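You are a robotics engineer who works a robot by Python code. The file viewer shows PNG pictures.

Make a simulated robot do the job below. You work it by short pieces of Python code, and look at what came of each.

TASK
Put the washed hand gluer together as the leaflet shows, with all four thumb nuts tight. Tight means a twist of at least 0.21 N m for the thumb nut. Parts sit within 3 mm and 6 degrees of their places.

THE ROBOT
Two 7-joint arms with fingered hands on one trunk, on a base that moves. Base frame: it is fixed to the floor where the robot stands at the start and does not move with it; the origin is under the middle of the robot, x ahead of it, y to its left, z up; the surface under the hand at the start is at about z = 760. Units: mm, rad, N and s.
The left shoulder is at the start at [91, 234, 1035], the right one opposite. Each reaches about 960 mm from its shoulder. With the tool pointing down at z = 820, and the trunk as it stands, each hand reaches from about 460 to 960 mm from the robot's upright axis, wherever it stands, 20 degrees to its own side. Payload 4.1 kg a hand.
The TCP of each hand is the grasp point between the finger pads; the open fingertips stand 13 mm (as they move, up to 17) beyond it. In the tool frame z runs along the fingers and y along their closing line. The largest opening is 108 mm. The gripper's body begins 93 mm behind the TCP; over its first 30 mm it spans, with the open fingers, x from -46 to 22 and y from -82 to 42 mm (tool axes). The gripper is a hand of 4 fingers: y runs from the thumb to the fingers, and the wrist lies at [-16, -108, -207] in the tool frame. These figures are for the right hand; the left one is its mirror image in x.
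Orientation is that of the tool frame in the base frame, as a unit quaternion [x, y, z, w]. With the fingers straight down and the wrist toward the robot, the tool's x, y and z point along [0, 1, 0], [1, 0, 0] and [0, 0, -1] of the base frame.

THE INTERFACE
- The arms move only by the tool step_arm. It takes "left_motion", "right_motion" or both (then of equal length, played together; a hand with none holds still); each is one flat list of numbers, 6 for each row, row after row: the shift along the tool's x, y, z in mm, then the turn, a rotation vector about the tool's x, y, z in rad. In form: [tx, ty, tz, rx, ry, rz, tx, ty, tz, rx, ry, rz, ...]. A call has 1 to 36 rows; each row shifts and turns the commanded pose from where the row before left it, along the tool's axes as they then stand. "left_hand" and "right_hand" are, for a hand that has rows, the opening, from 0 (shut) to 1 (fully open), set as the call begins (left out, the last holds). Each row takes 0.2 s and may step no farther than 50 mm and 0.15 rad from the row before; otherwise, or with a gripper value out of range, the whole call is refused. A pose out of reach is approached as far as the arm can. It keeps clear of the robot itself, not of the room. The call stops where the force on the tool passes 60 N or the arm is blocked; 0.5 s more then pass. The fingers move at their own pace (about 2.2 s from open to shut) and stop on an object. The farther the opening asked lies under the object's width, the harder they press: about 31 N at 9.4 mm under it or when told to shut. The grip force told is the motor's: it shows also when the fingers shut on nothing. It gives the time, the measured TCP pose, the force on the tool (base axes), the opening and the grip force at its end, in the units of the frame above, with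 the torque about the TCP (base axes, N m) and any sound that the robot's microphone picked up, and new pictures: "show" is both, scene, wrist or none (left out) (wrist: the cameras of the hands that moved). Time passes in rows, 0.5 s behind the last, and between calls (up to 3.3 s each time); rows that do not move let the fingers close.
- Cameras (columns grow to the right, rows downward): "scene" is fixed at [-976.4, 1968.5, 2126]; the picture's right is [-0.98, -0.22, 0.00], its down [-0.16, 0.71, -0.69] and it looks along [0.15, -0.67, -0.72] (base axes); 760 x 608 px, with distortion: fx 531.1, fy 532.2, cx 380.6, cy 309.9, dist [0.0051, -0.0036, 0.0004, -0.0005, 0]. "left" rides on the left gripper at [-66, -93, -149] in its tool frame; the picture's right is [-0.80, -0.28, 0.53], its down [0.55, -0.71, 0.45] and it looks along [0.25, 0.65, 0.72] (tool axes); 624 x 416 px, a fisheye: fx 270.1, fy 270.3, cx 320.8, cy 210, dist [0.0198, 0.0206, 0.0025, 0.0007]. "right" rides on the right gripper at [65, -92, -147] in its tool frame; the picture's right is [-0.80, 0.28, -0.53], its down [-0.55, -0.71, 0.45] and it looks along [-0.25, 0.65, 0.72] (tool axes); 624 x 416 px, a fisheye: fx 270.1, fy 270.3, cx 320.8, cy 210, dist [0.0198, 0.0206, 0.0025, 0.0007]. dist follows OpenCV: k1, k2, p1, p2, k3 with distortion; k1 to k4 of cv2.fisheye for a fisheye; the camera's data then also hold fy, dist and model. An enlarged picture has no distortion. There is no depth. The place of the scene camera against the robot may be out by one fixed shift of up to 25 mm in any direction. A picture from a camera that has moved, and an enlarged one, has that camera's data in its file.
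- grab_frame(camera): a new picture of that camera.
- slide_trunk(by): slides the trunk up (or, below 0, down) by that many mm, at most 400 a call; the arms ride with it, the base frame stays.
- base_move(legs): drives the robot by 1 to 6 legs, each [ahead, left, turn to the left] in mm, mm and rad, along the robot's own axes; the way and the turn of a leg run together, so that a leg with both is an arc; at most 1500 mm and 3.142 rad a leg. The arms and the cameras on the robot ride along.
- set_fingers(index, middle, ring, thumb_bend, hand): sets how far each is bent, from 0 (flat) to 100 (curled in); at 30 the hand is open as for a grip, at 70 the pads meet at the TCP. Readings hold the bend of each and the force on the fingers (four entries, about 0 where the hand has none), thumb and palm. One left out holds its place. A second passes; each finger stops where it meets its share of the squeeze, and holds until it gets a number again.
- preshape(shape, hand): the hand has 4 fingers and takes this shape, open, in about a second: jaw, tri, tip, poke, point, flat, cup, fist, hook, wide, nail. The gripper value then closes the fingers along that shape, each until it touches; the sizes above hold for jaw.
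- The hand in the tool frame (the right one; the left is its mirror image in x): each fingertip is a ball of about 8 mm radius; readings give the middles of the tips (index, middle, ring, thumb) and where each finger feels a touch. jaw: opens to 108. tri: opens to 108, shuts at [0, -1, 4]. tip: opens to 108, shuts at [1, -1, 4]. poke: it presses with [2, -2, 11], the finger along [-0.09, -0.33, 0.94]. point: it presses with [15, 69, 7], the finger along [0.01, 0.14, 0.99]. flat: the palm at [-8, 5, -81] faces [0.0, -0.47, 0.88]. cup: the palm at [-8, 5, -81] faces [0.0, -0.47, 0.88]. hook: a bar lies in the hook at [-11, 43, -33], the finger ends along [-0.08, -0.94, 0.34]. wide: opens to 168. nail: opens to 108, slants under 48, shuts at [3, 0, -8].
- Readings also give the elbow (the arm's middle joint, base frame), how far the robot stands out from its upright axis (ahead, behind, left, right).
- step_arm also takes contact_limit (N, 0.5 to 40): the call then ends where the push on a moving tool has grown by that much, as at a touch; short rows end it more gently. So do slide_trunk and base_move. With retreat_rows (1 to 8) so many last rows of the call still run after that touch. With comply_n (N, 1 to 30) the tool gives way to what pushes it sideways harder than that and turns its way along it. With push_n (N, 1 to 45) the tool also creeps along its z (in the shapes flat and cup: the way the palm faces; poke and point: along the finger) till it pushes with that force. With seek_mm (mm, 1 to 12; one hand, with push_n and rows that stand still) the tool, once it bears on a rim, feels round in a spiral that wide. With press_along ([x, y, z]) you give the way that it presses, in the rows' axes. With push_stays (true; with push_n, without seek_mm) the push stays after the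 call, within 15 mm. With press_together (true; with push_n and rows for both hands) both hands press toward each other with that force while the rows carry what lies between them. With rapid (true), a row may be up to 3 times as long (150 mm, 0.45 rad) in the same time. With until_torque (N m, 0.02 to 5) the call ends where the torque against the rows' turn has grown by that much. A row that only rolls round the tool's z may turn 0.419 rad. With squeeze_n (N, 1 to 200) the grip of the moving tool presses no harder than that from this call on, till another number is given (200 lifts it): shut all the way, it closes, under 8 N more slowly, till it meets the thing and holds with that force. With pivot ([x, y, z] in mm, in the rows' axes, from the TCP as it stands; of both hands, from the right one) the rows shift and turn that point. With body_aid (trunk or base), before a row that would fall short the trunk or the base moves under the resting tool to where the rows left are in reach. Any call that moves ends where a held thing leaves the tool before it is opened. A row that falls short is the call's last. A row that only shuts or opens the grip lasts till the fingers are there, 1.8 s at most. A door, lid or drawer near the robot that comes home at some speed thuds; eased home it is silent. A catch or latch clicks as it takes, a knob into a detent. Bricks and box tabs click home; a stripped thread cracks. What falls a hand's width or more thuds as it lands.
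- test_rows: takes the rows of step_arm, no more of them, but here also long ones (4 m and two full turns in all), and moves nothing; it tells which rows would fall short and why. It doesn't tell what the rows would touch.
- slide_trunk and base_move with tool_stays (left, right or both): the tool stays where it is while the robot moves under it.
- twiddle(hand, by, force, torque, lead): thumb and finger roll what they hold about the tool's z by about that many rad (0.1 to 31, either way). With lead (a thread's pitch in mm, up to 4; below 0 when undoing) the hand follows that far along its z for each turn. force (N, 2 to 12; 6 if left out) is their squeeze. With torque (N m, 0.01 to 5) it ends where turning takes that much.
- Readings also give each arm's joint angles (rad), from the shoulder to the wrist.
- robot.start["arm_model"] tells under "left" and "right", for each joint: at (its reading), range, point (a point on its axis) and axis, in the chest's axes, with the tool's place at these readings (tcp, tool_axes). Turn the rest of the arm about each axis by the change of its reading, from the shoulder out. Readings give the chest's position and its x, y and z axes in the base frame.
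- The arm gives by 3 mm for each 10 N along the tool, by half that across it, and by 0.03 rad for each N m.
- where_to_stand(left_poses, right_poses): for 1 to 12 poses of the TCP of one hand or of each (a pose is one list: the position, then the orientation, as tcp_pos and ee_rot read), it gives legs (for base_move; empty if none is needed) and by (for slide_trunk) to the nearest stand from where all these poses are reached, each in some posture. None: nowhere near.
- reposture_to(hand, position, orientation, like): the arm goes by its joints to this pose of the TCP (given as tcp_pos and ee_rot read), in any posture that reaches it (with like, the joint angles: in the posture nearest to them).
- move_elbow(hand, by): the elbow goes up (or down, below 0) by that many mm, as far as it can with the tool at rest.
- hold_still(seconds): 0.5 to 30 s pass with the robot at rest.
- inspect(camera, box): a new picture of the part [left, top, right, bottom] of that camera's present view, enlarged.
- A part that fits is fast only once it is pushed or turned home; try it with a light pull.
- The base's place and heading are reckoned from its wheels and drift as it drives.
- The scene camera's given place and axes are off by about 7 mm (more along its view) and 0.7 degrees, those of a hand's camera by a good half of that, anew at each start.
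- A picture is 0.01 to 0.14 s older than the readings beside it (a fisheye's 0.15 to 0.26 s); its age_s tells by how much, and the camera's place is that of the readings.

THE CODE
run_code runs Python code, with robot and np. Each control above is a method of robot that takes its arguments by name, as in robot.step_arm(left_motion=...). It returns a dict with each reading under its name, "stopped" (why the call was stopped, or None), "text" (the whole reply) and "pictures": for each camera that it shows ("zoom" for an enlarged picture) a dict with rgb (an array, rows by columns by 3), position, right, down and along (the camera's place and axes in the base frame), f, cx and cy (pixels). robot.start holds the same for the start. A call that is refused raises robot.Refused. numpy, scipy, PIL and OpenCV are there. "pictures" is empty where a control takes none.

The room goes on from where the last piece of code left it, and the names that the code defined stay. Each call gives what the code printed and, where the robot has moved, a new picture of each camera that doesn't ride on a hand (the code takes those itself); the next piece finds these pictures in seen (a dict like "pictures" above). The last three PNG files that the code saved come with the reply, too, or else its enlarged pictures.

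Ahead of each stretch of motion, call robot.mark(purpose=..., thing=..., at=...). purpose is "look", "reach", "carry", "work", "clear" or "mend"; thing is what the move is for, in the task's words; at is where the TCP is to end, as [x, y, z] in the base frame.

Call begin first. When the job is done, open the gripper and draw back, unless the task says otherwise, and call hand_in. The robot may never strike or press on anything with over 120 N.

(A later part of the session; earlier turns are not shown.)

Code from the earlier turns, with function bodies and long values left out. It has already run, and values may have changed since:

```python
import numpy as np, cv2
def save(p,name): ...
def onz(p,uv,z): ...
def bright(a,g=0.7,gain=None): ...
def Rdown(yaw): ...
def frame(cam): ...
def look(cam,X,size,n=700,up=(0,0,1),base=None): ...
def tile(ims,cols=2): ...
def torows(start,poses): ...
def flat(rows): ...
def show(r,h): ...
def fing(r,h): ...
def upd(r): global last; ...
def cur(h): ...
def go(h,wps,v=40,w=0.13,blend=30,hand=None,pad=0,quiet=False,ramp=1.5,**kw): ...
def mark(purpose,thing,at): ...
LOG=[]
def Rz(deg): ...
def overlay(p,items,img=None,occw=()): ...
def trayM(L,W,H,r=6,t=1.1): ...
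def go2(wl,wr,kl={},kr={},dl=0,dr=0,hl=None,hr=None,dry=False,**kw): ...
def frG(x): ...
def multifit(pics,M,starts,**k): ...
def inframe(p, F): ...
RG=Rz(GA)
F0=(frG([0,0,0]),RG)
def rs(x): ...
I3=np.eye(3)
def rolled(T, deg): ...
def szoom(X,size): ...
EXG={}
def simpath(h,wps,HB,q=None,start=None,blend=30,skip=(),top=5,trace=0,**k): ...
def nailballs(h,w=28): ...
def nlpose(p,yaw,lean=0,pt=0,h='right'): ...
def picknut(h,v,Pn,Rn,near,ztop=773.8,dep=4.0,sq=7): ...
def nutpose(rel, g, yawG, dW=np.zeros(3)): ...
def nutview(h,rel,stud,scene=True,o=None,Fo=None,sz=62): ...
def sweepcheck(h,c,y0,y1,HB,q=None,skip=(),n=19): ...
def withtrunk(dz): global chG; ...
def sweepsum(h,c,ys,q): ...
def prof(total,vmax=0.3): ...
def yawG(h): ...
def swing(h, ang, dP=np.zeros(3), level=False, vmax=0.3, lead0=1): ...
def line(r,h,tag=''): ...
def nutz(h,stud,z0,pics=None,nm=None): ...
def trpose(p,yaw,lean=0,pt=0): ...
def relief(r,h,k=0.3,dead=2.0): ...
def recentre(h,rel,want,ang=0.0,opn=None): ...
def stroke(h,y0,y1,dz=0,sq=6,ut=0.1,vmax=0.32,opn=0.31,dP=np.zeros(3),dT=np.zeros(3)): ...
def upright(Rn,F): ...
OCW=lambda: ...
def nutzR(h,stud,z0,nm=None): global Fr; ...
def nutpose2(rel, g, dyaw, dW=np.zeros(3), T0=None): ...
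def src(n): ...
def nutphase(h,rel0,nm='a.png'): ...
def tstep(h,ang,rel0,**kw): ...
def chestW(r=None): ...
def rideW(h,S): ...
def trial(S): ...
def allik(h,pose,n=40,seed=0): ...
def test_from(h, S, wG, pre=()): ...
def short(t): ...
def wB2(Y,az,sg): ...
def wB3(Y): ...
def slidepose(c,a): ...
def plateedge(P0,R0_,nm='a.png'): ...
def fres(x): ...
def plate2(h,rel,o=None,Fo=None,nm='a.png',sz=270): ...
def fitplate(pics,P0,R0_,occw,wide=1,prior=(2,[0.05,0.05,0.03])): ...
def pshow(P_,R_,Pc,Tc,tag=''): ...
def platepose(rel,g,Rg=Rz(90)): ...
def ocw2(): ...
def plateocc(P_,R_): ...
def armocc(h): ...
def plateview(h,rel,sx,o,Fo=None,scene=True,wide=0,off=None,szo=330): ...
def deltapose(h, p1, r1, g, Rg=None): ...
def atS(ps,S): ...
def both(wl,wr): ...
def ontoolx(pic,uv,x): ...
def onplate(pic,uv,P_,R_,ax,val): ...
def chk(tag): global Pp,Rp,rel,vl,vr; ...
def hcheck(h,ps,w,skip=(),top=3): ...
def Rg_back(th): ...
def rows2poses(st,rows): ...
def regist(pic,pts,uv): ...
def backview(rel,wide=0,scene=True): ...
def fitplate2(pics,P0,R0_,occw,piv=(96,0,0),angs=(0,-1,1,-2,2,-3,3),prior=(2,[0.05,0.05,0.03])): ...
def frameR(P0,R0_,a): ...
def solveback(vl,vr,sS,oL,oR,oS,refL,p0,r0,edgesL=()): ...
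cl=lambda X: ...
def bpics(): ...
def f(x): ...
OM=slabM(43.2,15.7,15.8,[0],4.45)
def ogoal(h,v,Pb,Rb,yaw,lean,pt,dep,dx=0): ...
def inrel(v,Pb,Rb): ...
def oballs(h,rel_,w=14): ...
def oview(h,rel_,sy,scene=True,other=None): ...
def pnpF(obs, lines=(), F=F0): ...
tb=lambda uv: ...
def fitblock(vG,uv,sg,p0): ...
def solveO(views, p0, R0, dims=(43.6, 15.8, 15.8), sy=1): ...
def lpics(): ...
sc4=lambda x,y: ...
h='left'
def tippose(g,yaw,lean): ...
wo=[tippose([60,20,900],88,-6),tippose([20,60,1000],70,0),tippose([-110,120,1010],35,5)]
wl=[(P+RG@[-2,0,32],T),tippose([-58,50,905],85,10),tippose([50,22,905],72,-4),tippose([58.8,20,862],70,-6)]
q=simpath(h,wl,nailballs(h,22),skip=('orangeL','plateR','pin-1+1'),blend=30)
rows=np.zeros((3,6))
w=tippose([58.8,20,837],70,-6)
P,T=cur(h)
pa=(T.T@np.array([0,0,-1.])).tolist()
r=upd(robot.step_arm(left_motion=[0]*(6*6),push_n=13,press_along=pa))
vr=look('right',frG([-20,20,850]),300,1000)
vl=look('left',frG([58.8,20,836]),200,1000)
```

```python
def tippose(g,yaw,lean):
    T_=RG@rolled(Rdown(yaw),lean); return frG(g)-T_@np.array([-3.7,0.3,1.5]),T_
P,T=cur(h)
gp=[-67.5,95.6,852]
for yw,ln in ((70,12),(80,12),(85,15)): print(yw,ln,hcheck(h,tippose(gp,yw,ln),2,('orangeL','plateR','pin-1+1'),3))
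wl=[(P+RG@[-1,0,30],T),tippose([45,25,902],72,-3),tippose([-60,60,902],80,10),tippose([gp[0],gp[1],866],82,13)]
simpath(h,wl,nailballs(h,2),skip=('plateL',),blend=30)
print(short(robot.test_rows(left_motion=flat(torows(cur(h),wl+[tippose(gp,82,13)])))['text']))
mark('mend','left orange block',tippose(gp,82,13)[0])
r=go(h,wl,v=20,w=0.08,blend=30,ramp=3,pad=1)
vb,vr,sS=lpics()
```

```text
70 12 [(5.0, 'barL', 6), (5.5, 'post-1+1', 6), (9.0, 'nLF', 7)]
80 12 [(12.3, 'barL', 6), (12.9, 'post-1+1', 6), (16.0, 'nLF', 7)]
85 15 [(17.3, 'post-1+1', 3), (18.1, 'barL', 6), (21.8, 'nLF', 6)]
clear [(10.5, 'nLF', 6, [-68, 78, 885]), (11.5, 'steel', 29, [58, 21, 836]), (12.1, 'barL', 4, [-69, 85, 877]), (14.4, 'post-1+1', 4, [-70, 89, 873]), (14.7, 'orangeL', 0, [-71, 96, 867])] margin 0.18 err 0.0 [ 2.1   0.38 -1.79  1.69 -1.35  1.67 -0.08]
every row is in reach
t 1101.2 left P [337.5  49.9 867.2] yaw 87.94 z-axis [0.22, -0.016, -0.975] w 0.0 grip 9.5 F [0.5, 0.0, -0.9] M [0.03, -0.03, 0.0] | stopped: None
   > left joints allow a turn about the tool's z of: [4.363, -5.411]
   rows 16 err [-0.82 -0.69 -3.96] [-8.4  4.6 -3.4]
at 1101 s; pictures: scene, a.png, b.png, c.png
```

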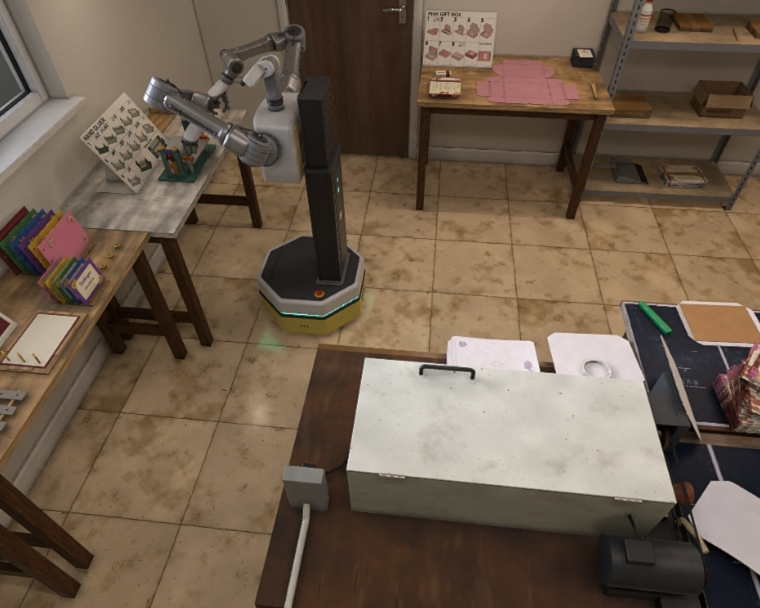

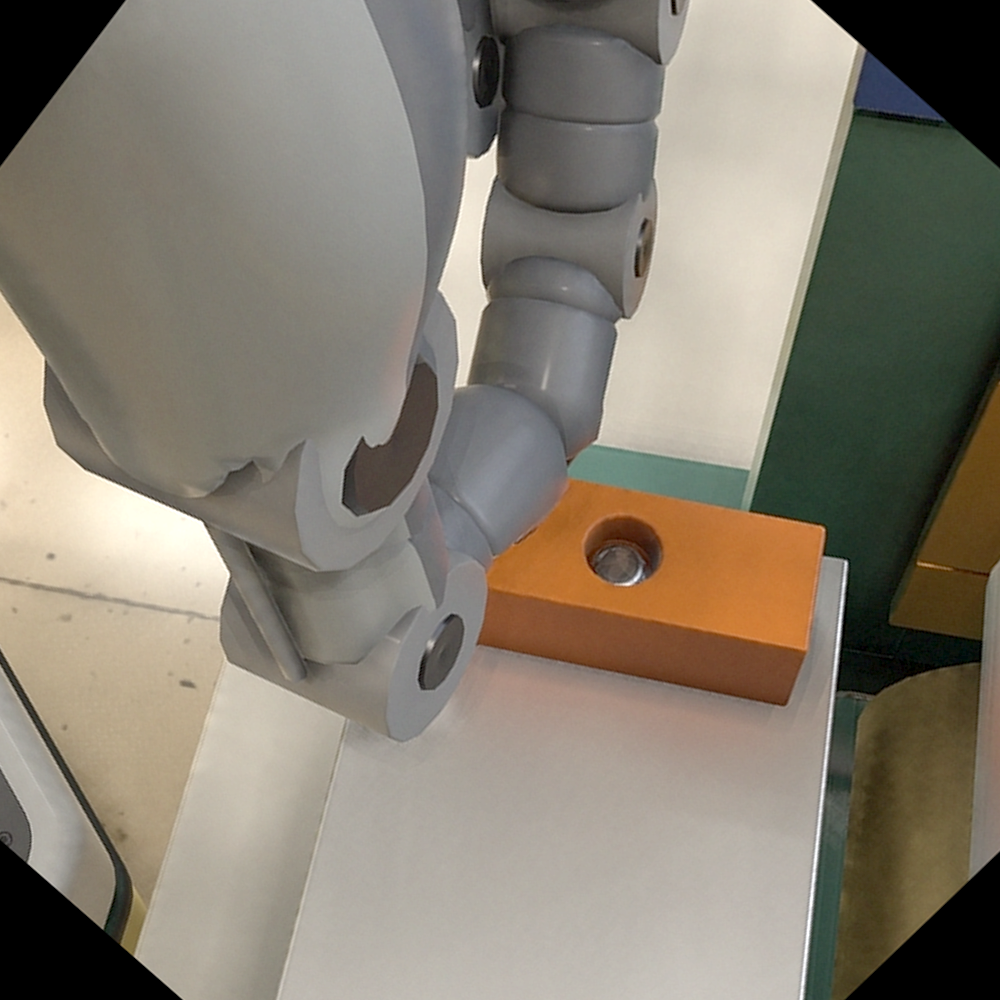

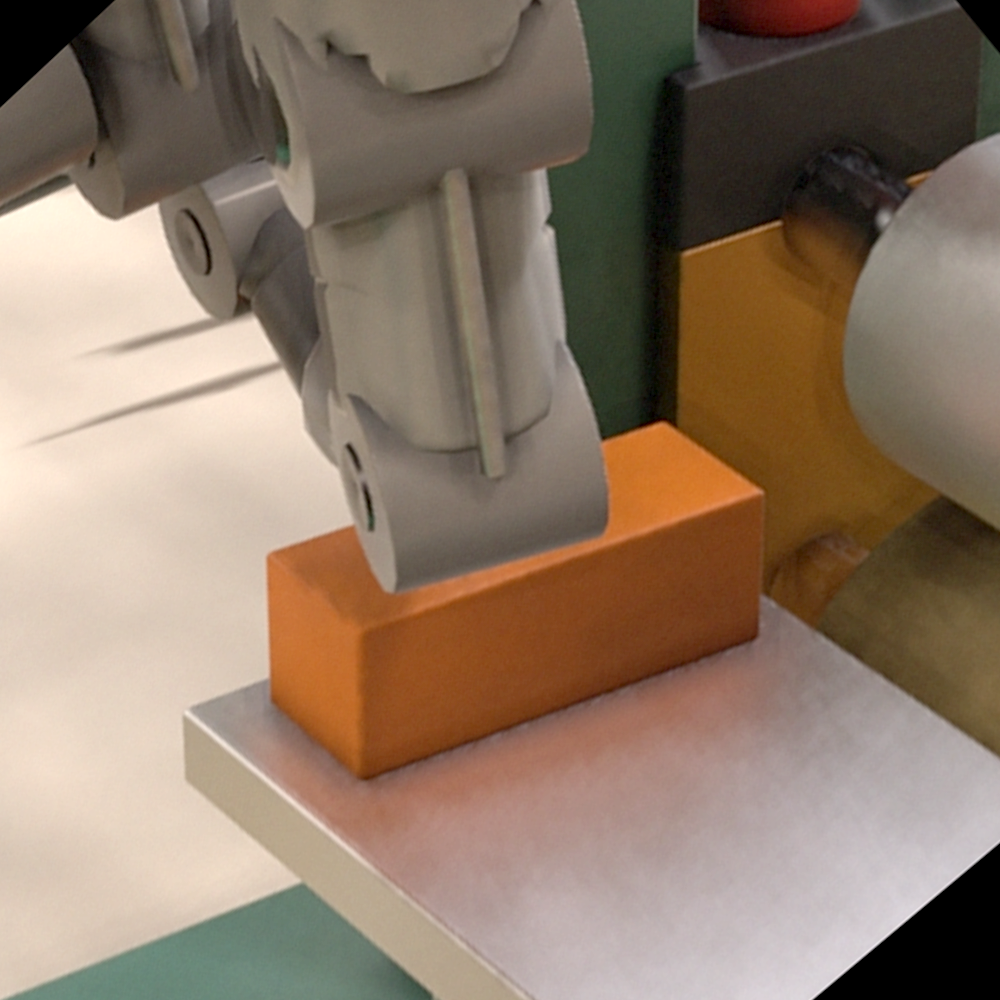

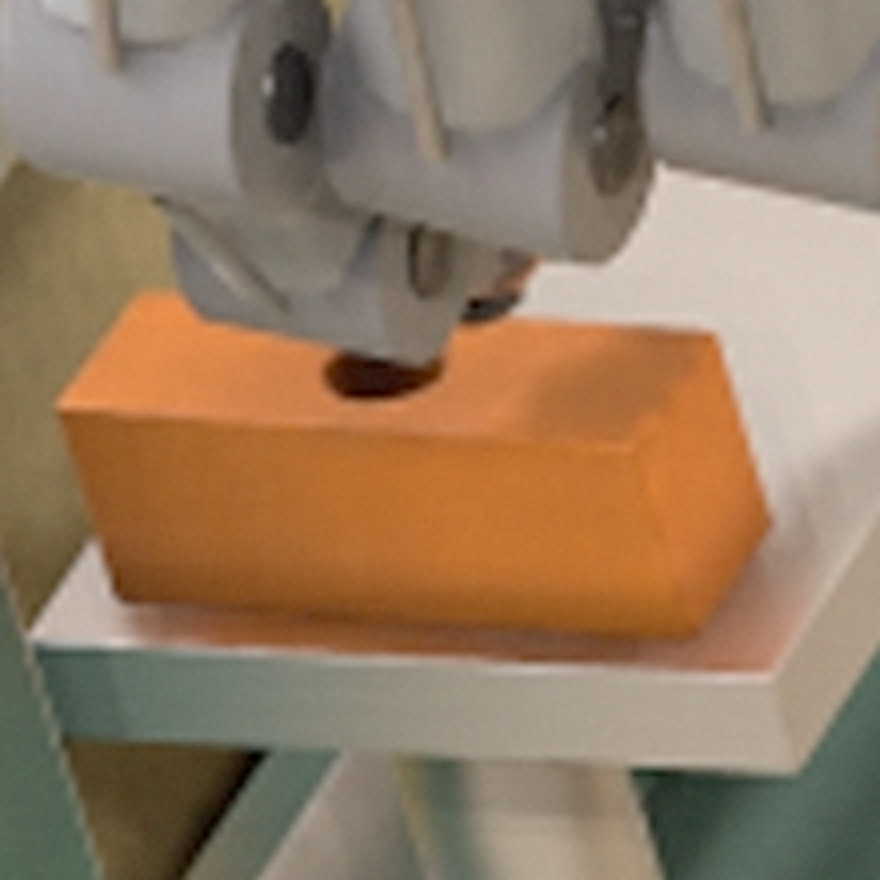

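```python
P,T=cur(h)
w=(P+RG@[2,0.5,-9.5],T)
mark('work','left orange block',w[0])
r=go(h,[(P+RG@[2,0.5,-4],T),w],v=2.5,blend=1,contact_limit=2.5); fing(r,h)
P,T=cur(h); pa=(T.T@np.array([0,0,-1.])).tolist()
r=upd(robot.step_arm(left_motion=[0]*(6*6),push_n=6,press_along=pa)); show(r,h); fing(r,h); print(r.get('left_mean force'),r.get('left_touch'))
vb,vr,sS=lpics()
```

```text
t 1102.9 left P [338.8  50.7 857.3] yaw 87.85 z-axis [0.228, -0.013, -0.974] w 0.0 grip 8.9 F [-0.6, -0.3, 1.1] M [-0.02, 0.02, -0.03] | stopped: None
   > left joints allow a turn about the tool's z of: [4.363, -5.411]
   rows 6 err [-0.63  0.08 -0.4 ] [ 4.  -8.3 -1.5]
   tips [[-4.8, 5.1, -7.1], [8.6, -2.4, -63.9], [27.1, -4.8, -71.0], [-3.2, -4.9, -8.2]] ff [0.0, 0.1, 0.0, 0.0, 0.0, 0.0] bend [74.0, 100.0, 100.0, 29.0] q [2.084, 0.372, -1.798, 1.707, -1.367, 1.649, -0.052]
t 1104.6 left P [339.4  50.6 857.1] yaw 87.85 z-axis [0.228, -0.013, -0.974] w 0.0 grip 9.5 F [-2.7, -0.2, 4.7] M [-0.03, 0.04, -0.02] | stopped: None
   > left joints allow a turn about the tool's z of: [4.363, -5.411]
   > heard: snap
   tips [[-4.1, 4.9, -6.7], [8.6, -2.4, -63.9], [27.1, -4.8, -71.0], [-2.8, -5.9, -8.8]] ff [0.0, 0.1, 0.1, 0.0, 0.0, 0.0] bend [74.0, 100.0, 100.0, 28.0] q [2.08, 0.372, -1.799, 1.707, -1.368, 1.648, -0.052]
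[-0.78, 0.21, 5.25] None
at 1105 s; pictures: scene, a.png, b.png, c.png
```

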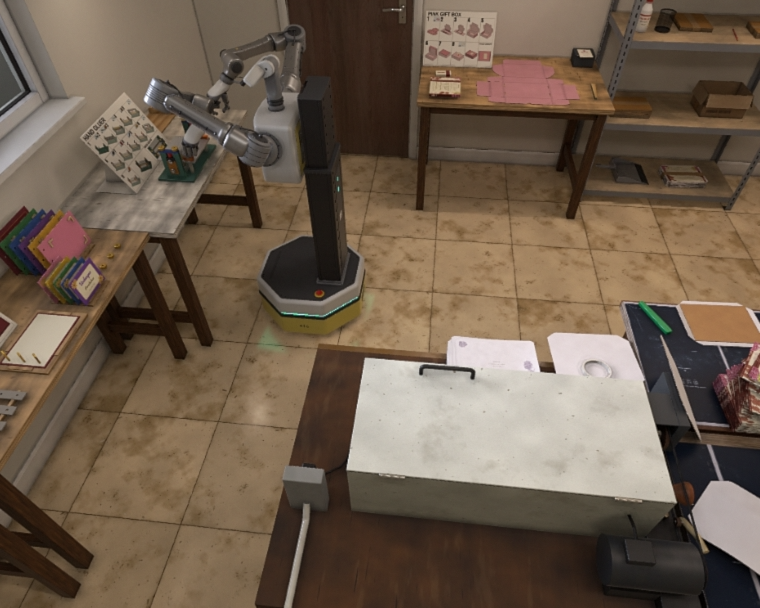

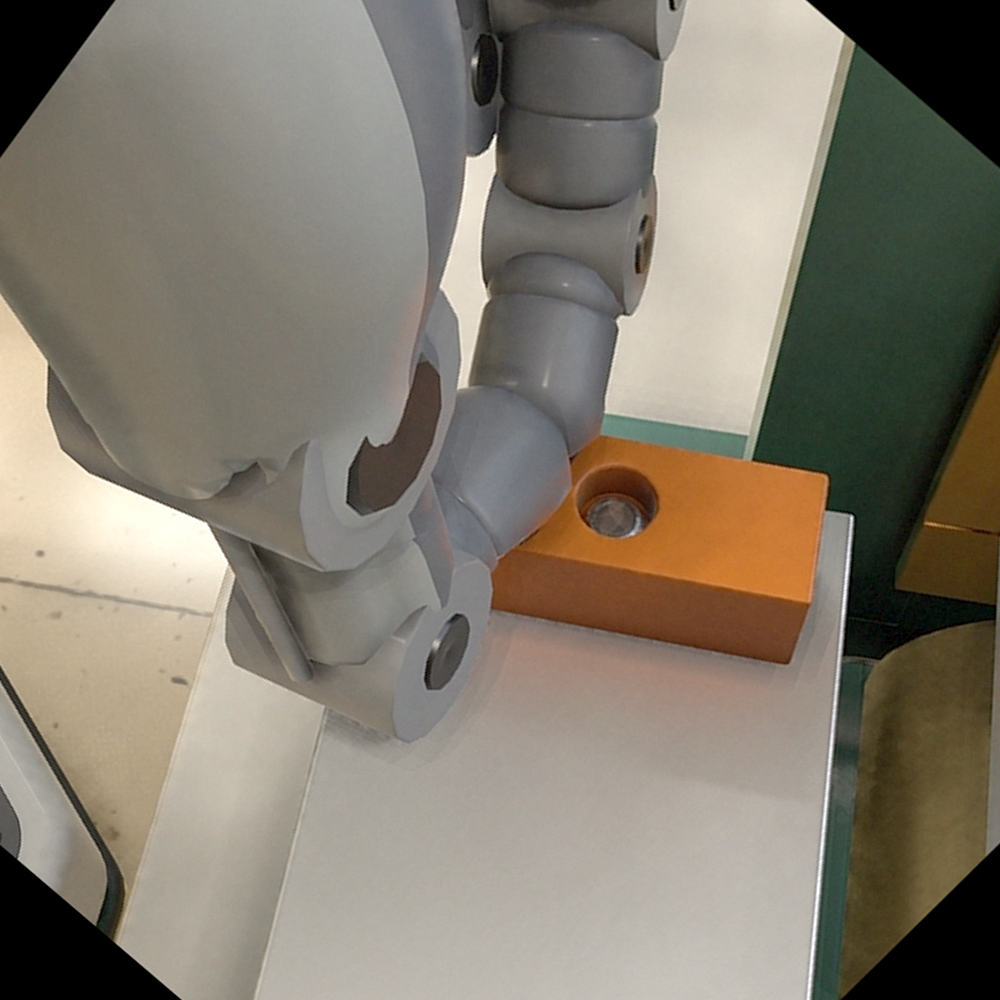

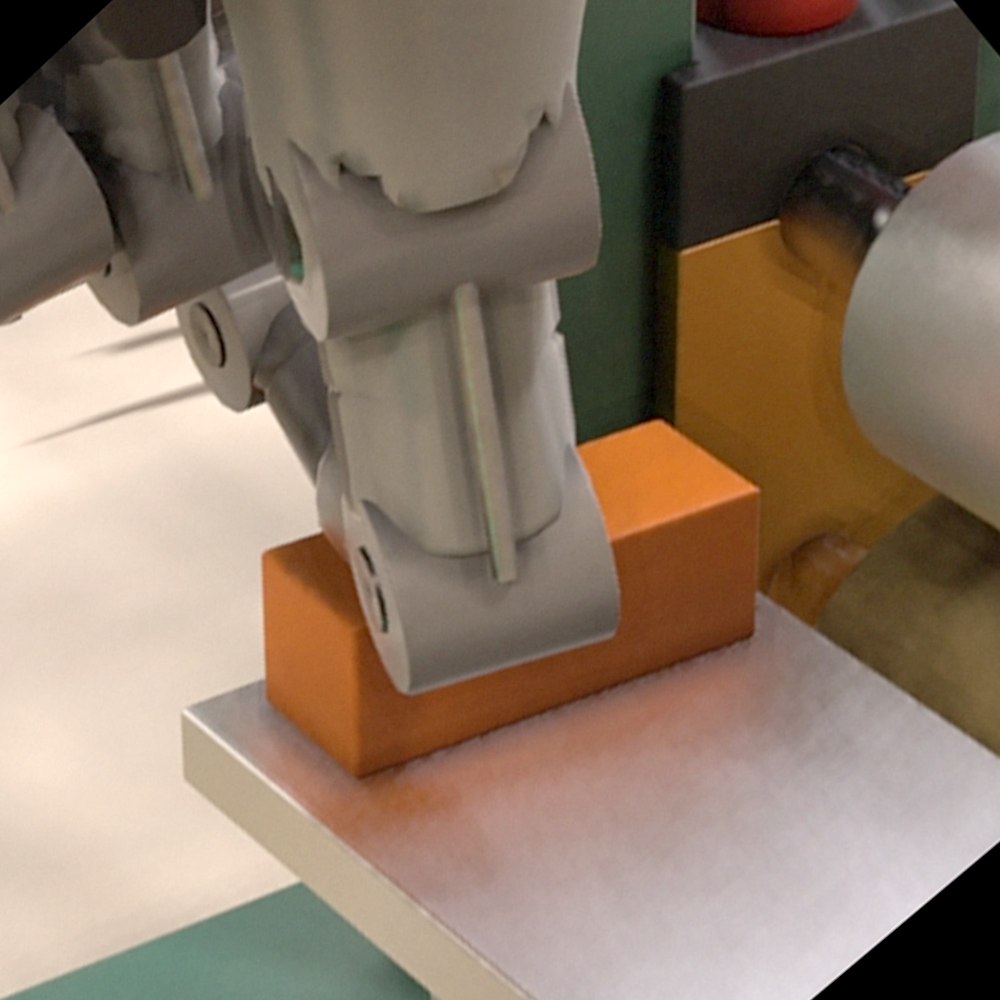

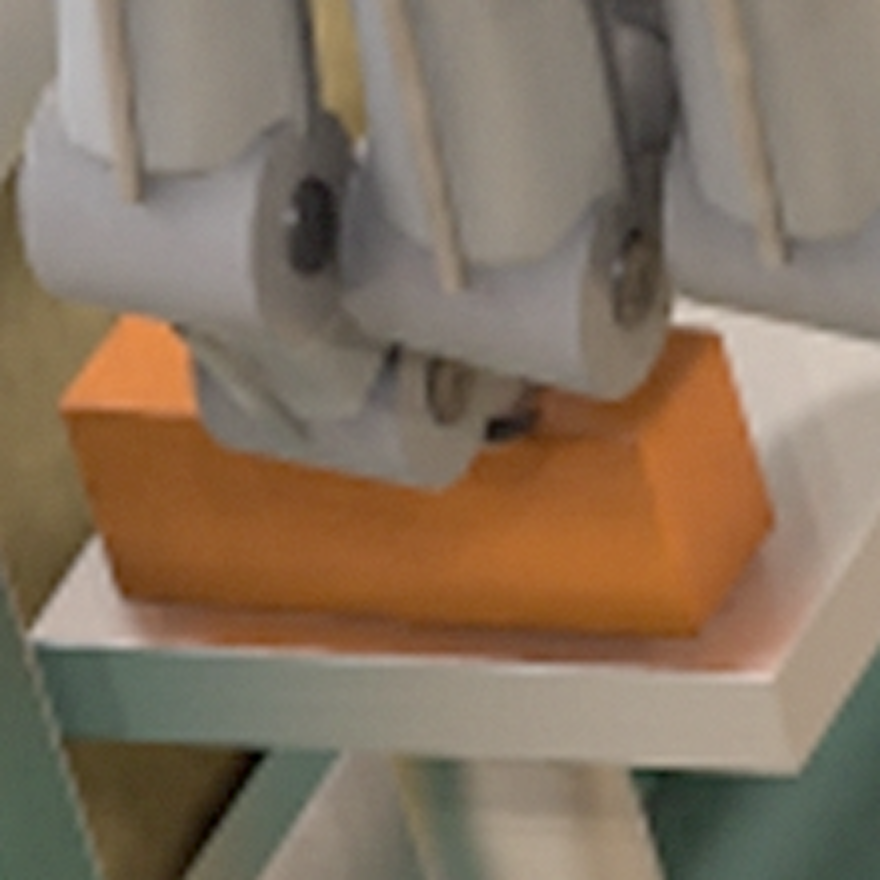

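```python
P,T=cur(h)
wl=[(P+RG@[-12,0,40],T),nlpose([-135,130,950],60,10,0,'left'),nlpose([-160,220,970],15,0,0,'left')]
wr=[nlpose([-165,-225,975],52,8,0,'right')]
simpath('left',wl,nailballs('left',60),blend=40,skip=('orangeL',)); simpath('right',wr,nailballs('right',80))
mark('clear','left orange block',wl[-1][0])
r=go(h,[(P+RG@[-1,0,3],T),(P+RG@[-3,0,14],T)],v=3.5,blend=2,ramp=3)
assert 'heard' not in r['text']
P,T=cur(h); wl[0]=(P+RG@[-12,0,28],T)
print(short(robot.test_rows(left_motion=flat(torows(cur('left'),wl)))['text']),short(robot.test_rows(right_motion=flat(torows(cur('right'),wr)))['text']))
```

```text
clear [(12.5, 'post-1+1', 3, [-70, 96, 853]), (13.0, 'barL', 6, [-70, 96, 853]), (15.5, 'nLF', 6, [-72, 96, 858]), (17.2, 'plateR', 34, [-70, 96, 853]), (24.8, 'pin-1+1', 0, [-70, 96, 853])] margin 0.15 err 0.0 [ 2.17  1.05 -1.54  2.36 -1.57  1.5  -1.14]
clear [(37.5, 'nRF', 3, [-130, -192, 917]), (42.4, 'barR', 3, [-130, -192, 917]), (47.8, 'stud-1-1', 3, [-130, -192, 917]), (48.1, 'post-1-1', 3, [-130, -192, 917]), (78.1, 'orangeR', 3, [-130, -192, 917])] margin 0.00 err 1.1 [ 0.91  2.16 -0.87  2.24 -0.84  0.77  2.44]
t 1106.7 left P [336.4  50.4 868. ] yaw 87.85 z-axis [0.228, -0.013, -0.974] w 0.0 grip 9.2 F [0.5, 0.8, -0.6] M [0.03, -0.03, 0.01] | stopped: None
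   > left joints allow a turn about the tool's z of: [4.363, -5.411]
   rows 8 err [-0.02  0.13 -3.1 ] [0. 0. 0.]
every row is in reach every row is in reach
at 1107 s; pictures: scene
```

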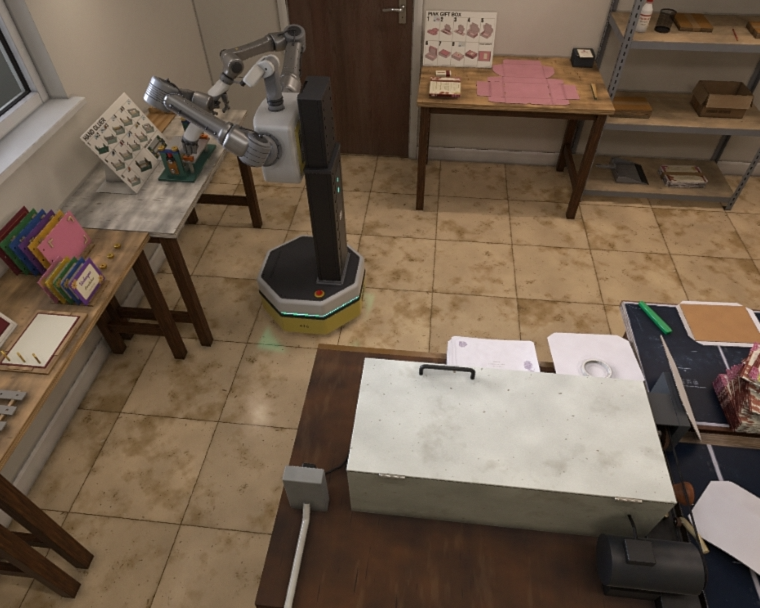

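```python
vR1=look('right',frG([-20,-60,840]),260,1100)
r=go2(wl,wr,kl=dict(v=22,w=0.1,blend=40,ramp=2.5),kr=dict(v=10,blend=25,ramp=2.5),hl=0.7,hr=0.7)
print([ (e['t'],[l for l in e['text'].split('\n') if 'heard' in l]) for e in LOG if 'heard' in e.get('text','')])
vL2=look('left',frG([0,0,830]),380,1100); vR2=look('right',frG([0,0,830]),380,1100); sS=szoom(frG([0,0,835]),380)
save(bright(vL2['rgb']),'a.png'); save(bright(vR2['rgb']),'b.png'); save(bright(sS['rgb']),'c.png')
```

```text
t 1110.4 left P [238.3 166.1 966.3] yaw 21.07 z-axis [-0.003, 0.002, -1.0] w 74.2 grip 0.0 F [-0.3, 0.3, -0.2] M [0.02, -0.02, 0.0] | stopped: None
   > left joints allow a turn about the tool's z of: [1.396, -5.061]
   > right joints allow a turn about the tool's z of: [0.524, -4.712]
   rows 16 err [1.54 0.77 0.07] [ 2.3  3.3 -1.1]
t 1110.4 right P [ 283.4 -280.   971.9] yaw 58.07 z-axis [0.119, -0.078, -0.99] w 75.7 grip 0.1 F [0.1, 0.8, -0.1] M [-0.04, -0.01, -0.01] | stopped: None
   > left joints allow a turn about the tool's z of: [1.396, -5.061]
   > right joints allow a turn about the tool's z of: [0.524, -4.712]
   rows 16 err [ 2.08 -0.59  0.47] [-4.3 -0.6 -1.1]
[(1064.0, ['heard: snap']), (1065.9, ['heard: pop']), (1078.1, ['heard: snap']), (1089.2, ['heard: snap']), (1090.3, ['heard: pop']), (1104.6, ['heard: snap'])]
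at 1110 s; pictures: scene, a.png, b.png, c.png
```

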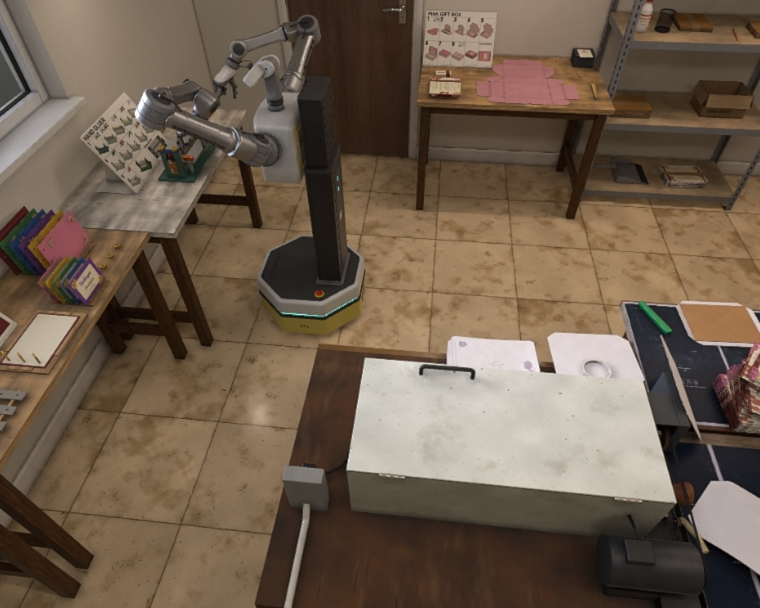

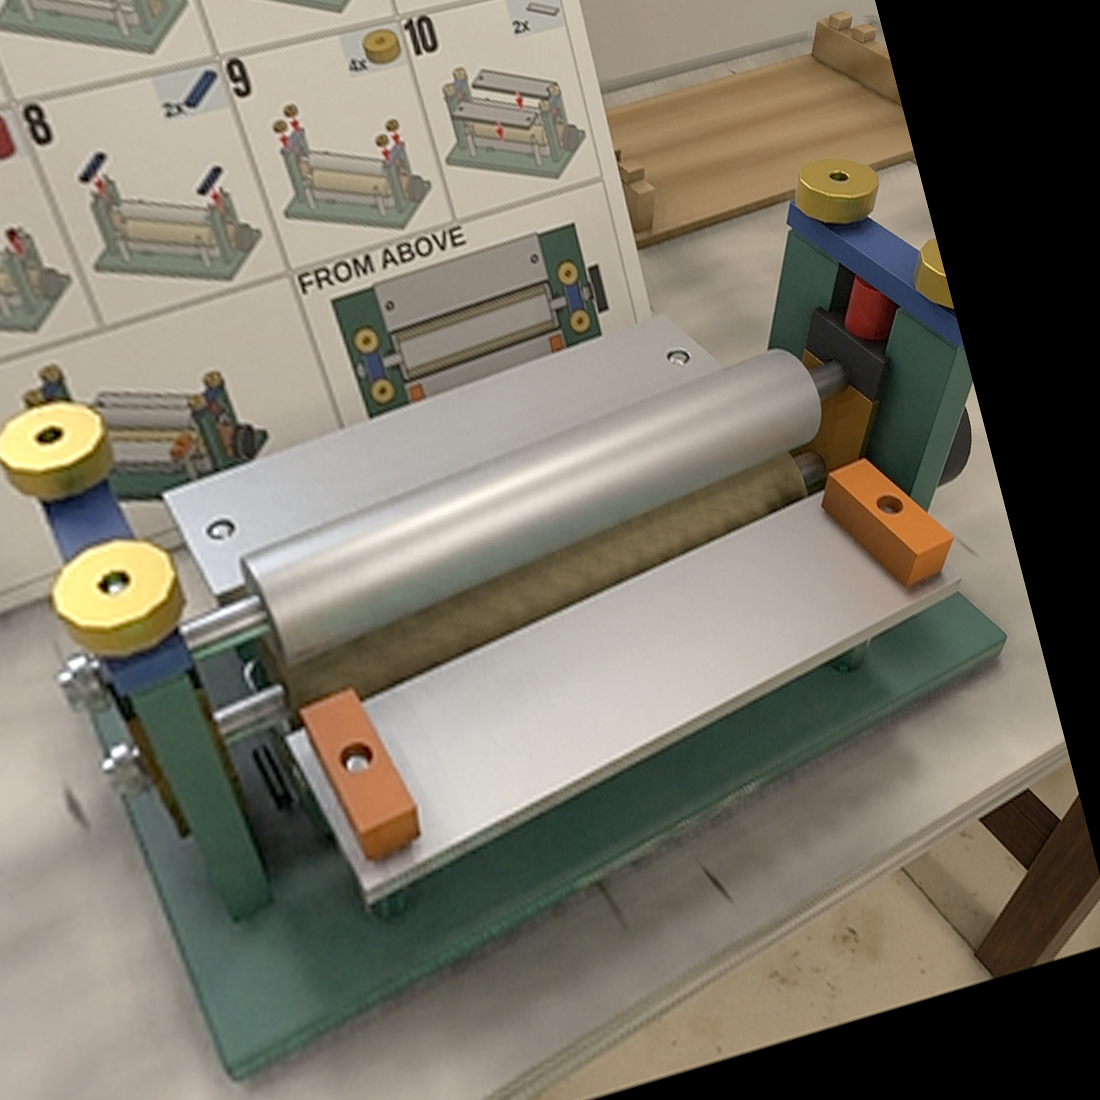

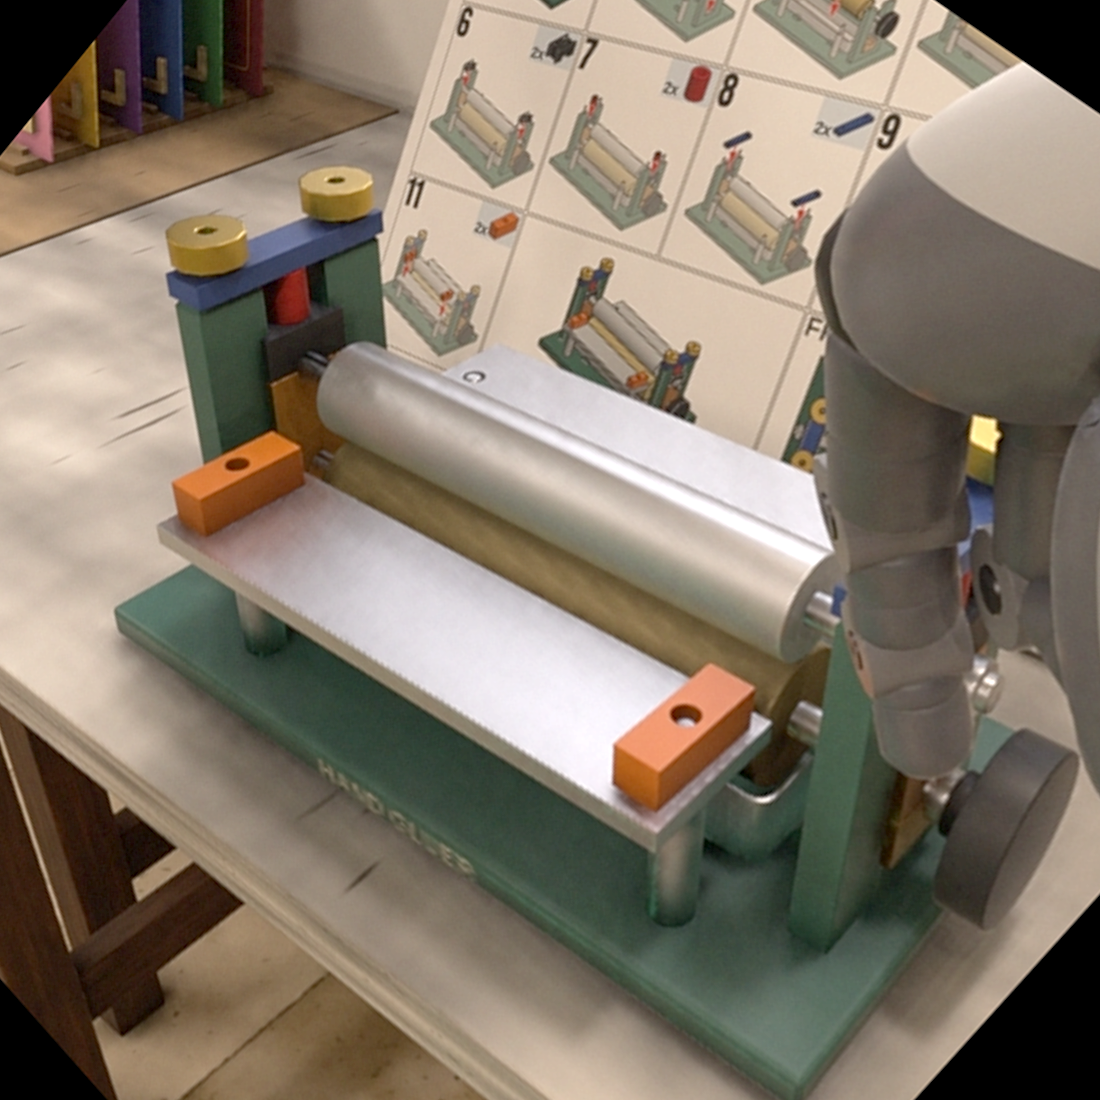

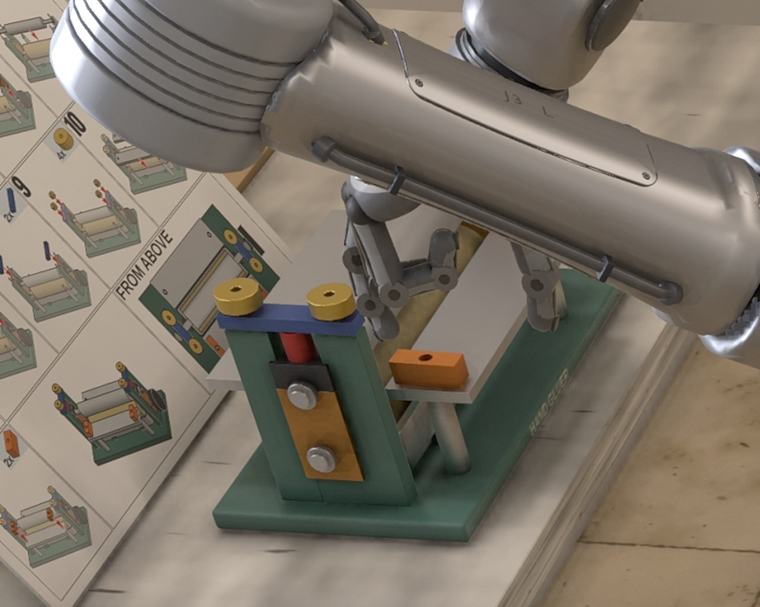

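```python
lG=inframe(vL2,F0)
def ang(a_,b_,z): d=onz(lG,b_,z)-onz(lG,a_,z); return round(float(np.degrees(np.arctan2(d[1],d[0]))),1)
print('plate front edge',ang((961,578),(369,888),836),'left end',ang((369,888),(285,736),836))
for nm,g in (('L',[-58.5,95.5,852]),('R',[-58.8,-95.8,852])):
    res=[]
    for cam in ('left','right'):
        v=inframe(look(cam,frG(np.array(g)-[0,0,6]),75,700),F0)
        best=None
        # coarse start from the colour blob
        im=v['rgb'].astype(float); m=(im[...,0]>1.6*im[...,1])&(im[...,0]>2.5*im[...,2])&(im[...,0]>50)
        n,lab,st,cen=cv2.connectedComponentsWithStats(m.astype(np.uint8)); k=1+np.argmax(st[1:,4]); c=onz(v,cen[k],844)
        p_,R_=multifit([v],OM,[(np.array([c[0],c[1],852]),Rz(a)) for a in (-3,0,3)],prior=(2,[0.004,0.004,0.06]),search=2,depth=2)
        res.append((cam,np.round(p_,1).tolist(),round(float(np.degrees(np.arctan2(R_[1,0],R_[0,0]))),1)))
        if cam=='left': save(overlay(v,[(OM,p_,R_)]),'a.png' if nm=='L' else 'b.png')
    print(nm,res)
s0=robot.start['pictures']['scene']['rgb']; s1=frame('scene')['rgb']
cr=lambda s: cv2.resize(np.asarray(s)[70:400,0:280],(700,825),interpolation=cv2.INTER_CUBIC)
save(np.hstack([cr(s0),cr(s1)]),'c.png')
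```

```text
plate front edge 89.9 left end 1.1
best inliers 239/246
best inliers 221/246
L [('left', [-58.0, 95.5, 853.5], -1.7), ('right', [-57.1, 93.4, 853.9], -1.5)]
best inliers 212/245
best inliers 237/245
R [('left', [-58.7, -95.3, 853.3], -1.1), ('right', [-56.8, -98.1, 853.5], -1.0)]
at 1110 s; pictures: a.png, b.png, c.png
```

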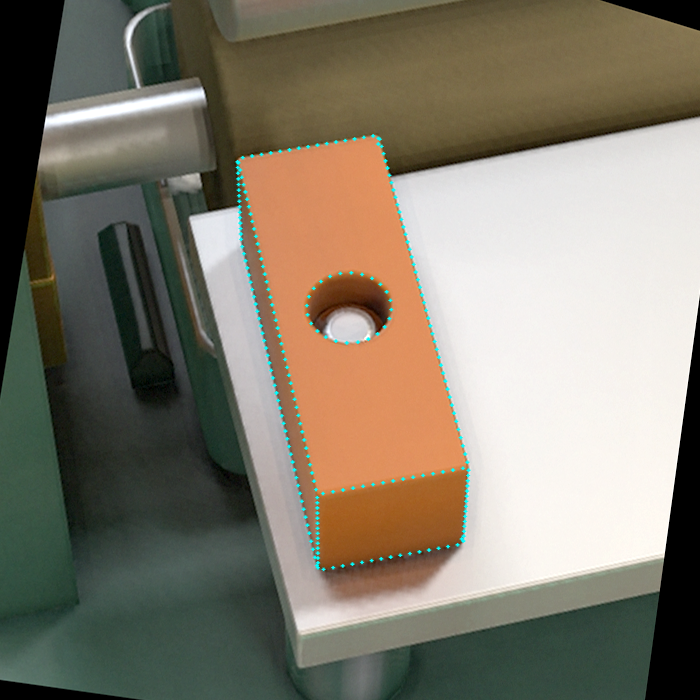

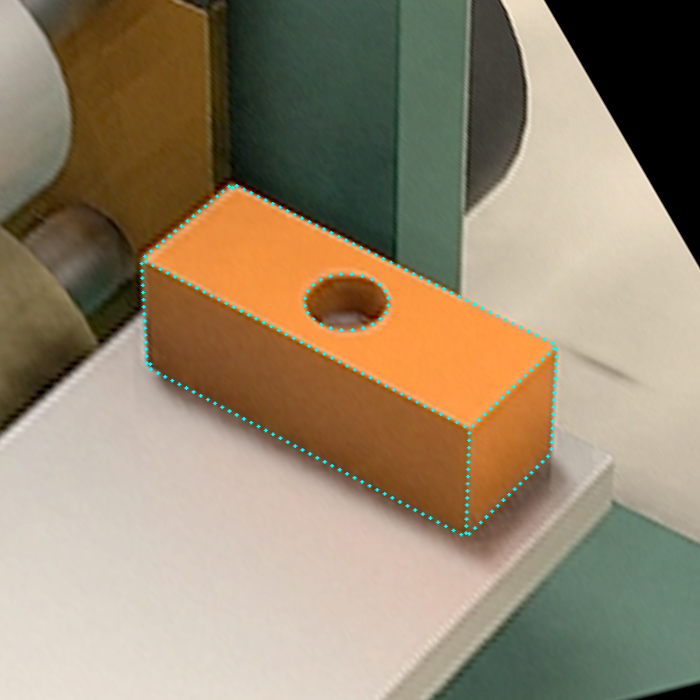

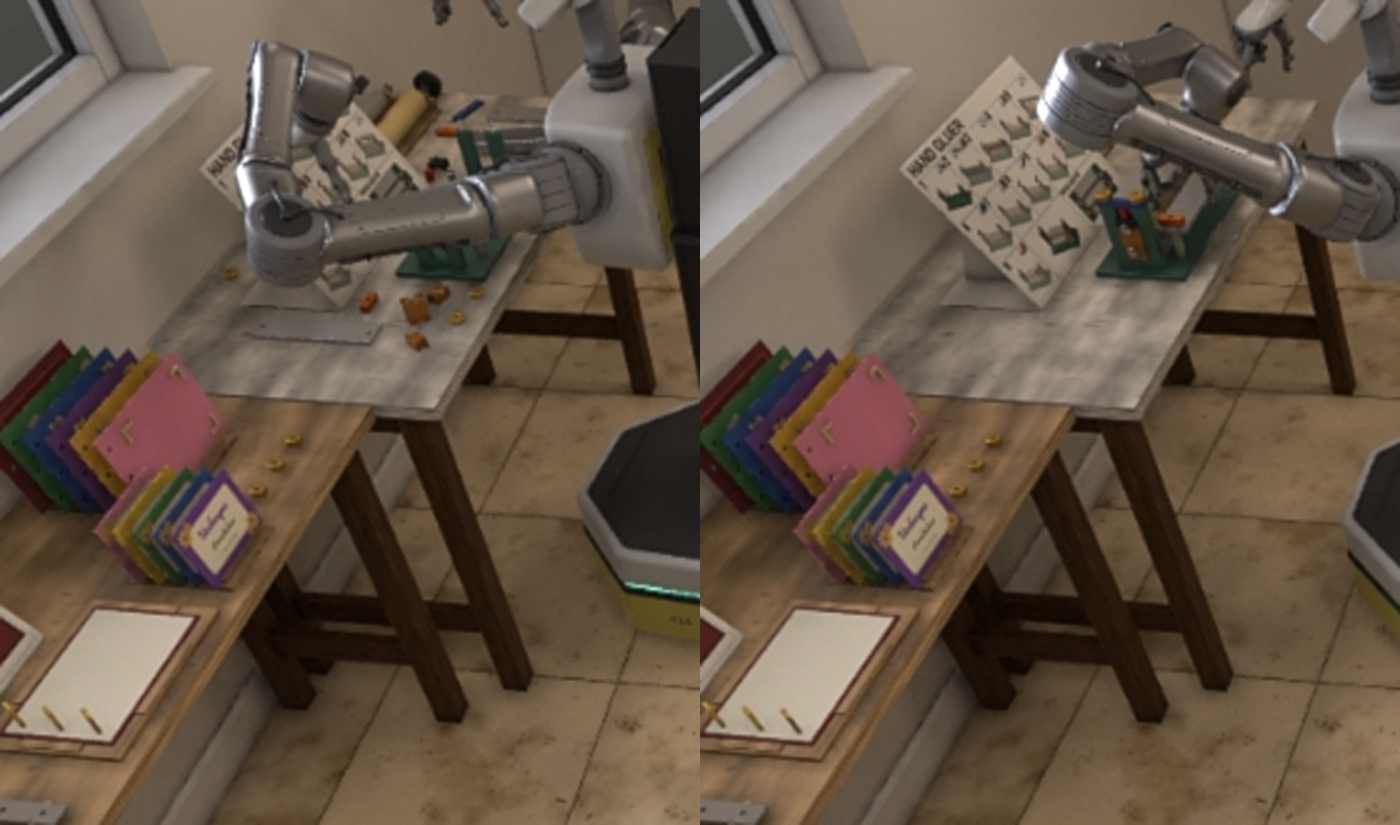

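```python
TMx=trayM(214,59.5,28.7)
ims=[]
for cam,g,sz in (('right',[-20,-100,790],110),('left',[0,108,790],110)):
    v=look(cam,frG(g),sz,700); F_=(F0[0]+RG@([2,-2.3,1.5] if cam=='right' else [0.4,0.2,1.3]),F0[1]); ims.append(overlay(inframe(v,F_),[(TMx,np.array([0,0,770.5]),I3)]))
save(tile(ims),'a.png')
s=szoom(frG([0,135,900]),110); a=look('right',frG([0,135,905]),110,760); b=look('left',frG([10,-135,905]),110,760)
save(tile([cv2.resize(np.asarray(bright(x['rgb'])),(640,640 if x is not s else 512)) if x is not s else cv2.resize(np.asarray(bright(x['rgb']))[:,76:684],(640,640)) for x in (s,a,b)]),'b.png')
```

```text
at 1110 s; pictures: a.png, b.png
```

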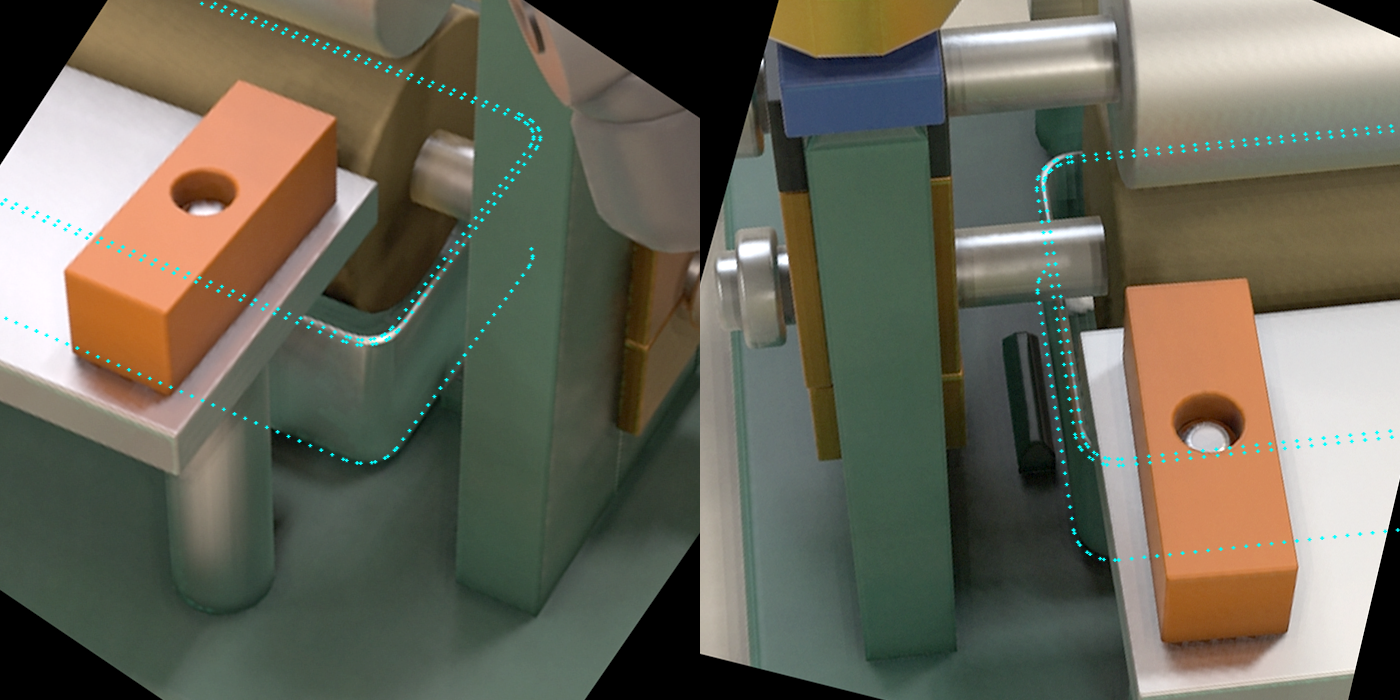

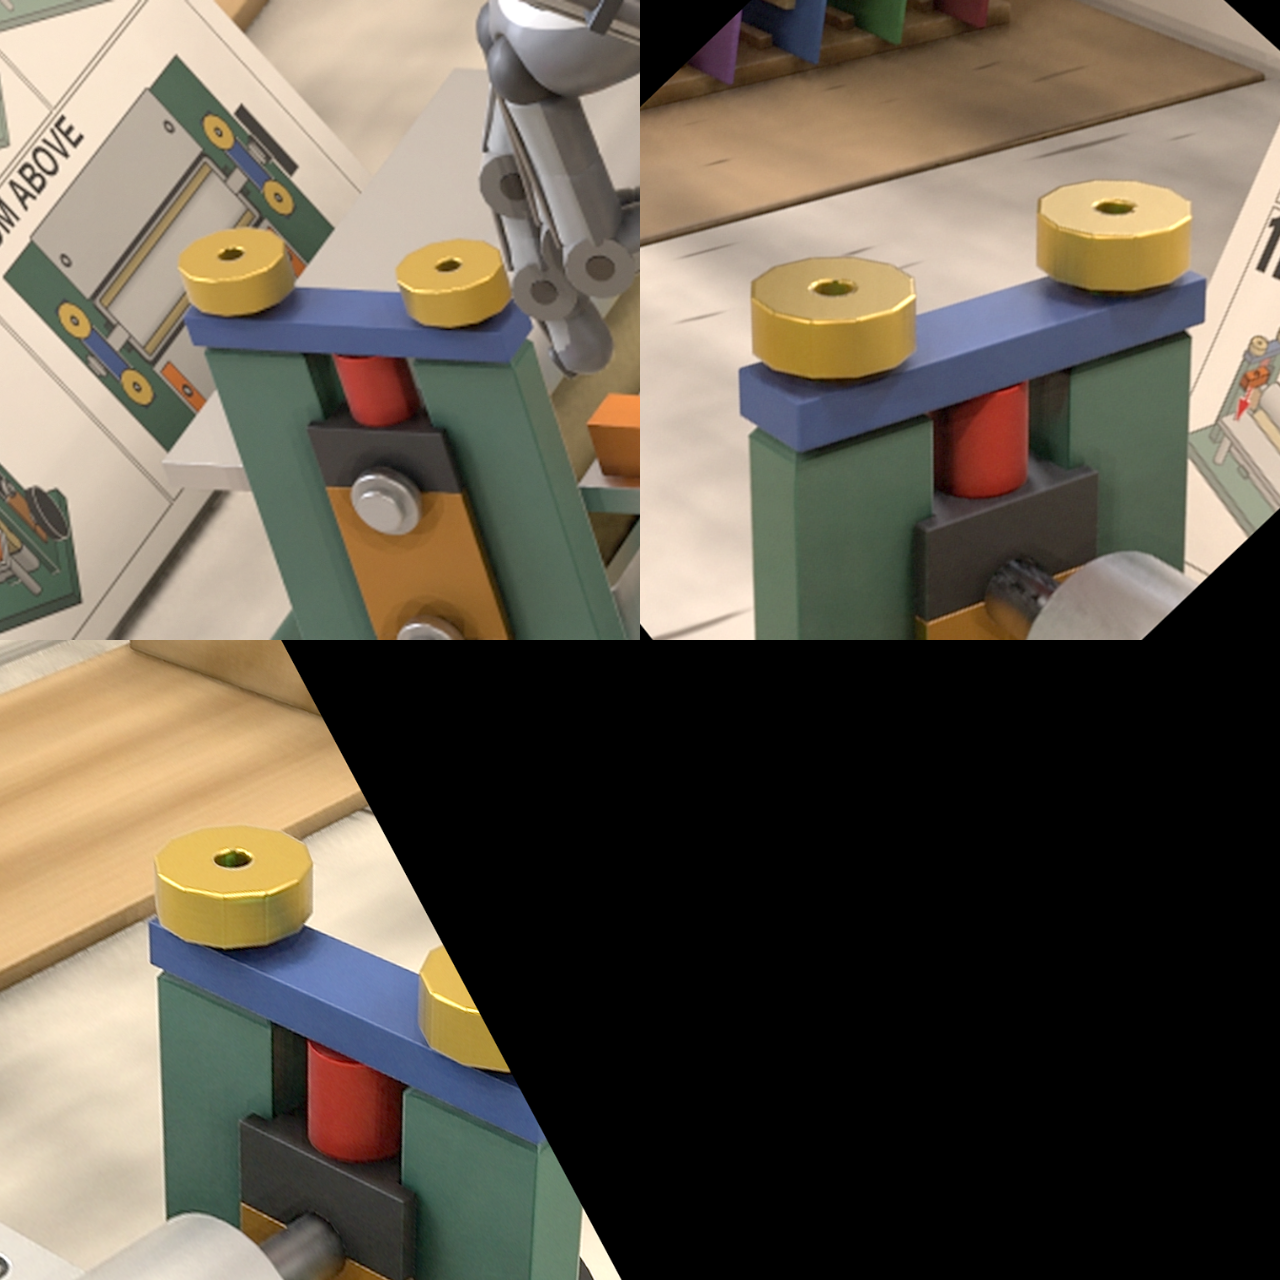

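Request:
hand_in()

```text
Handed in.
```

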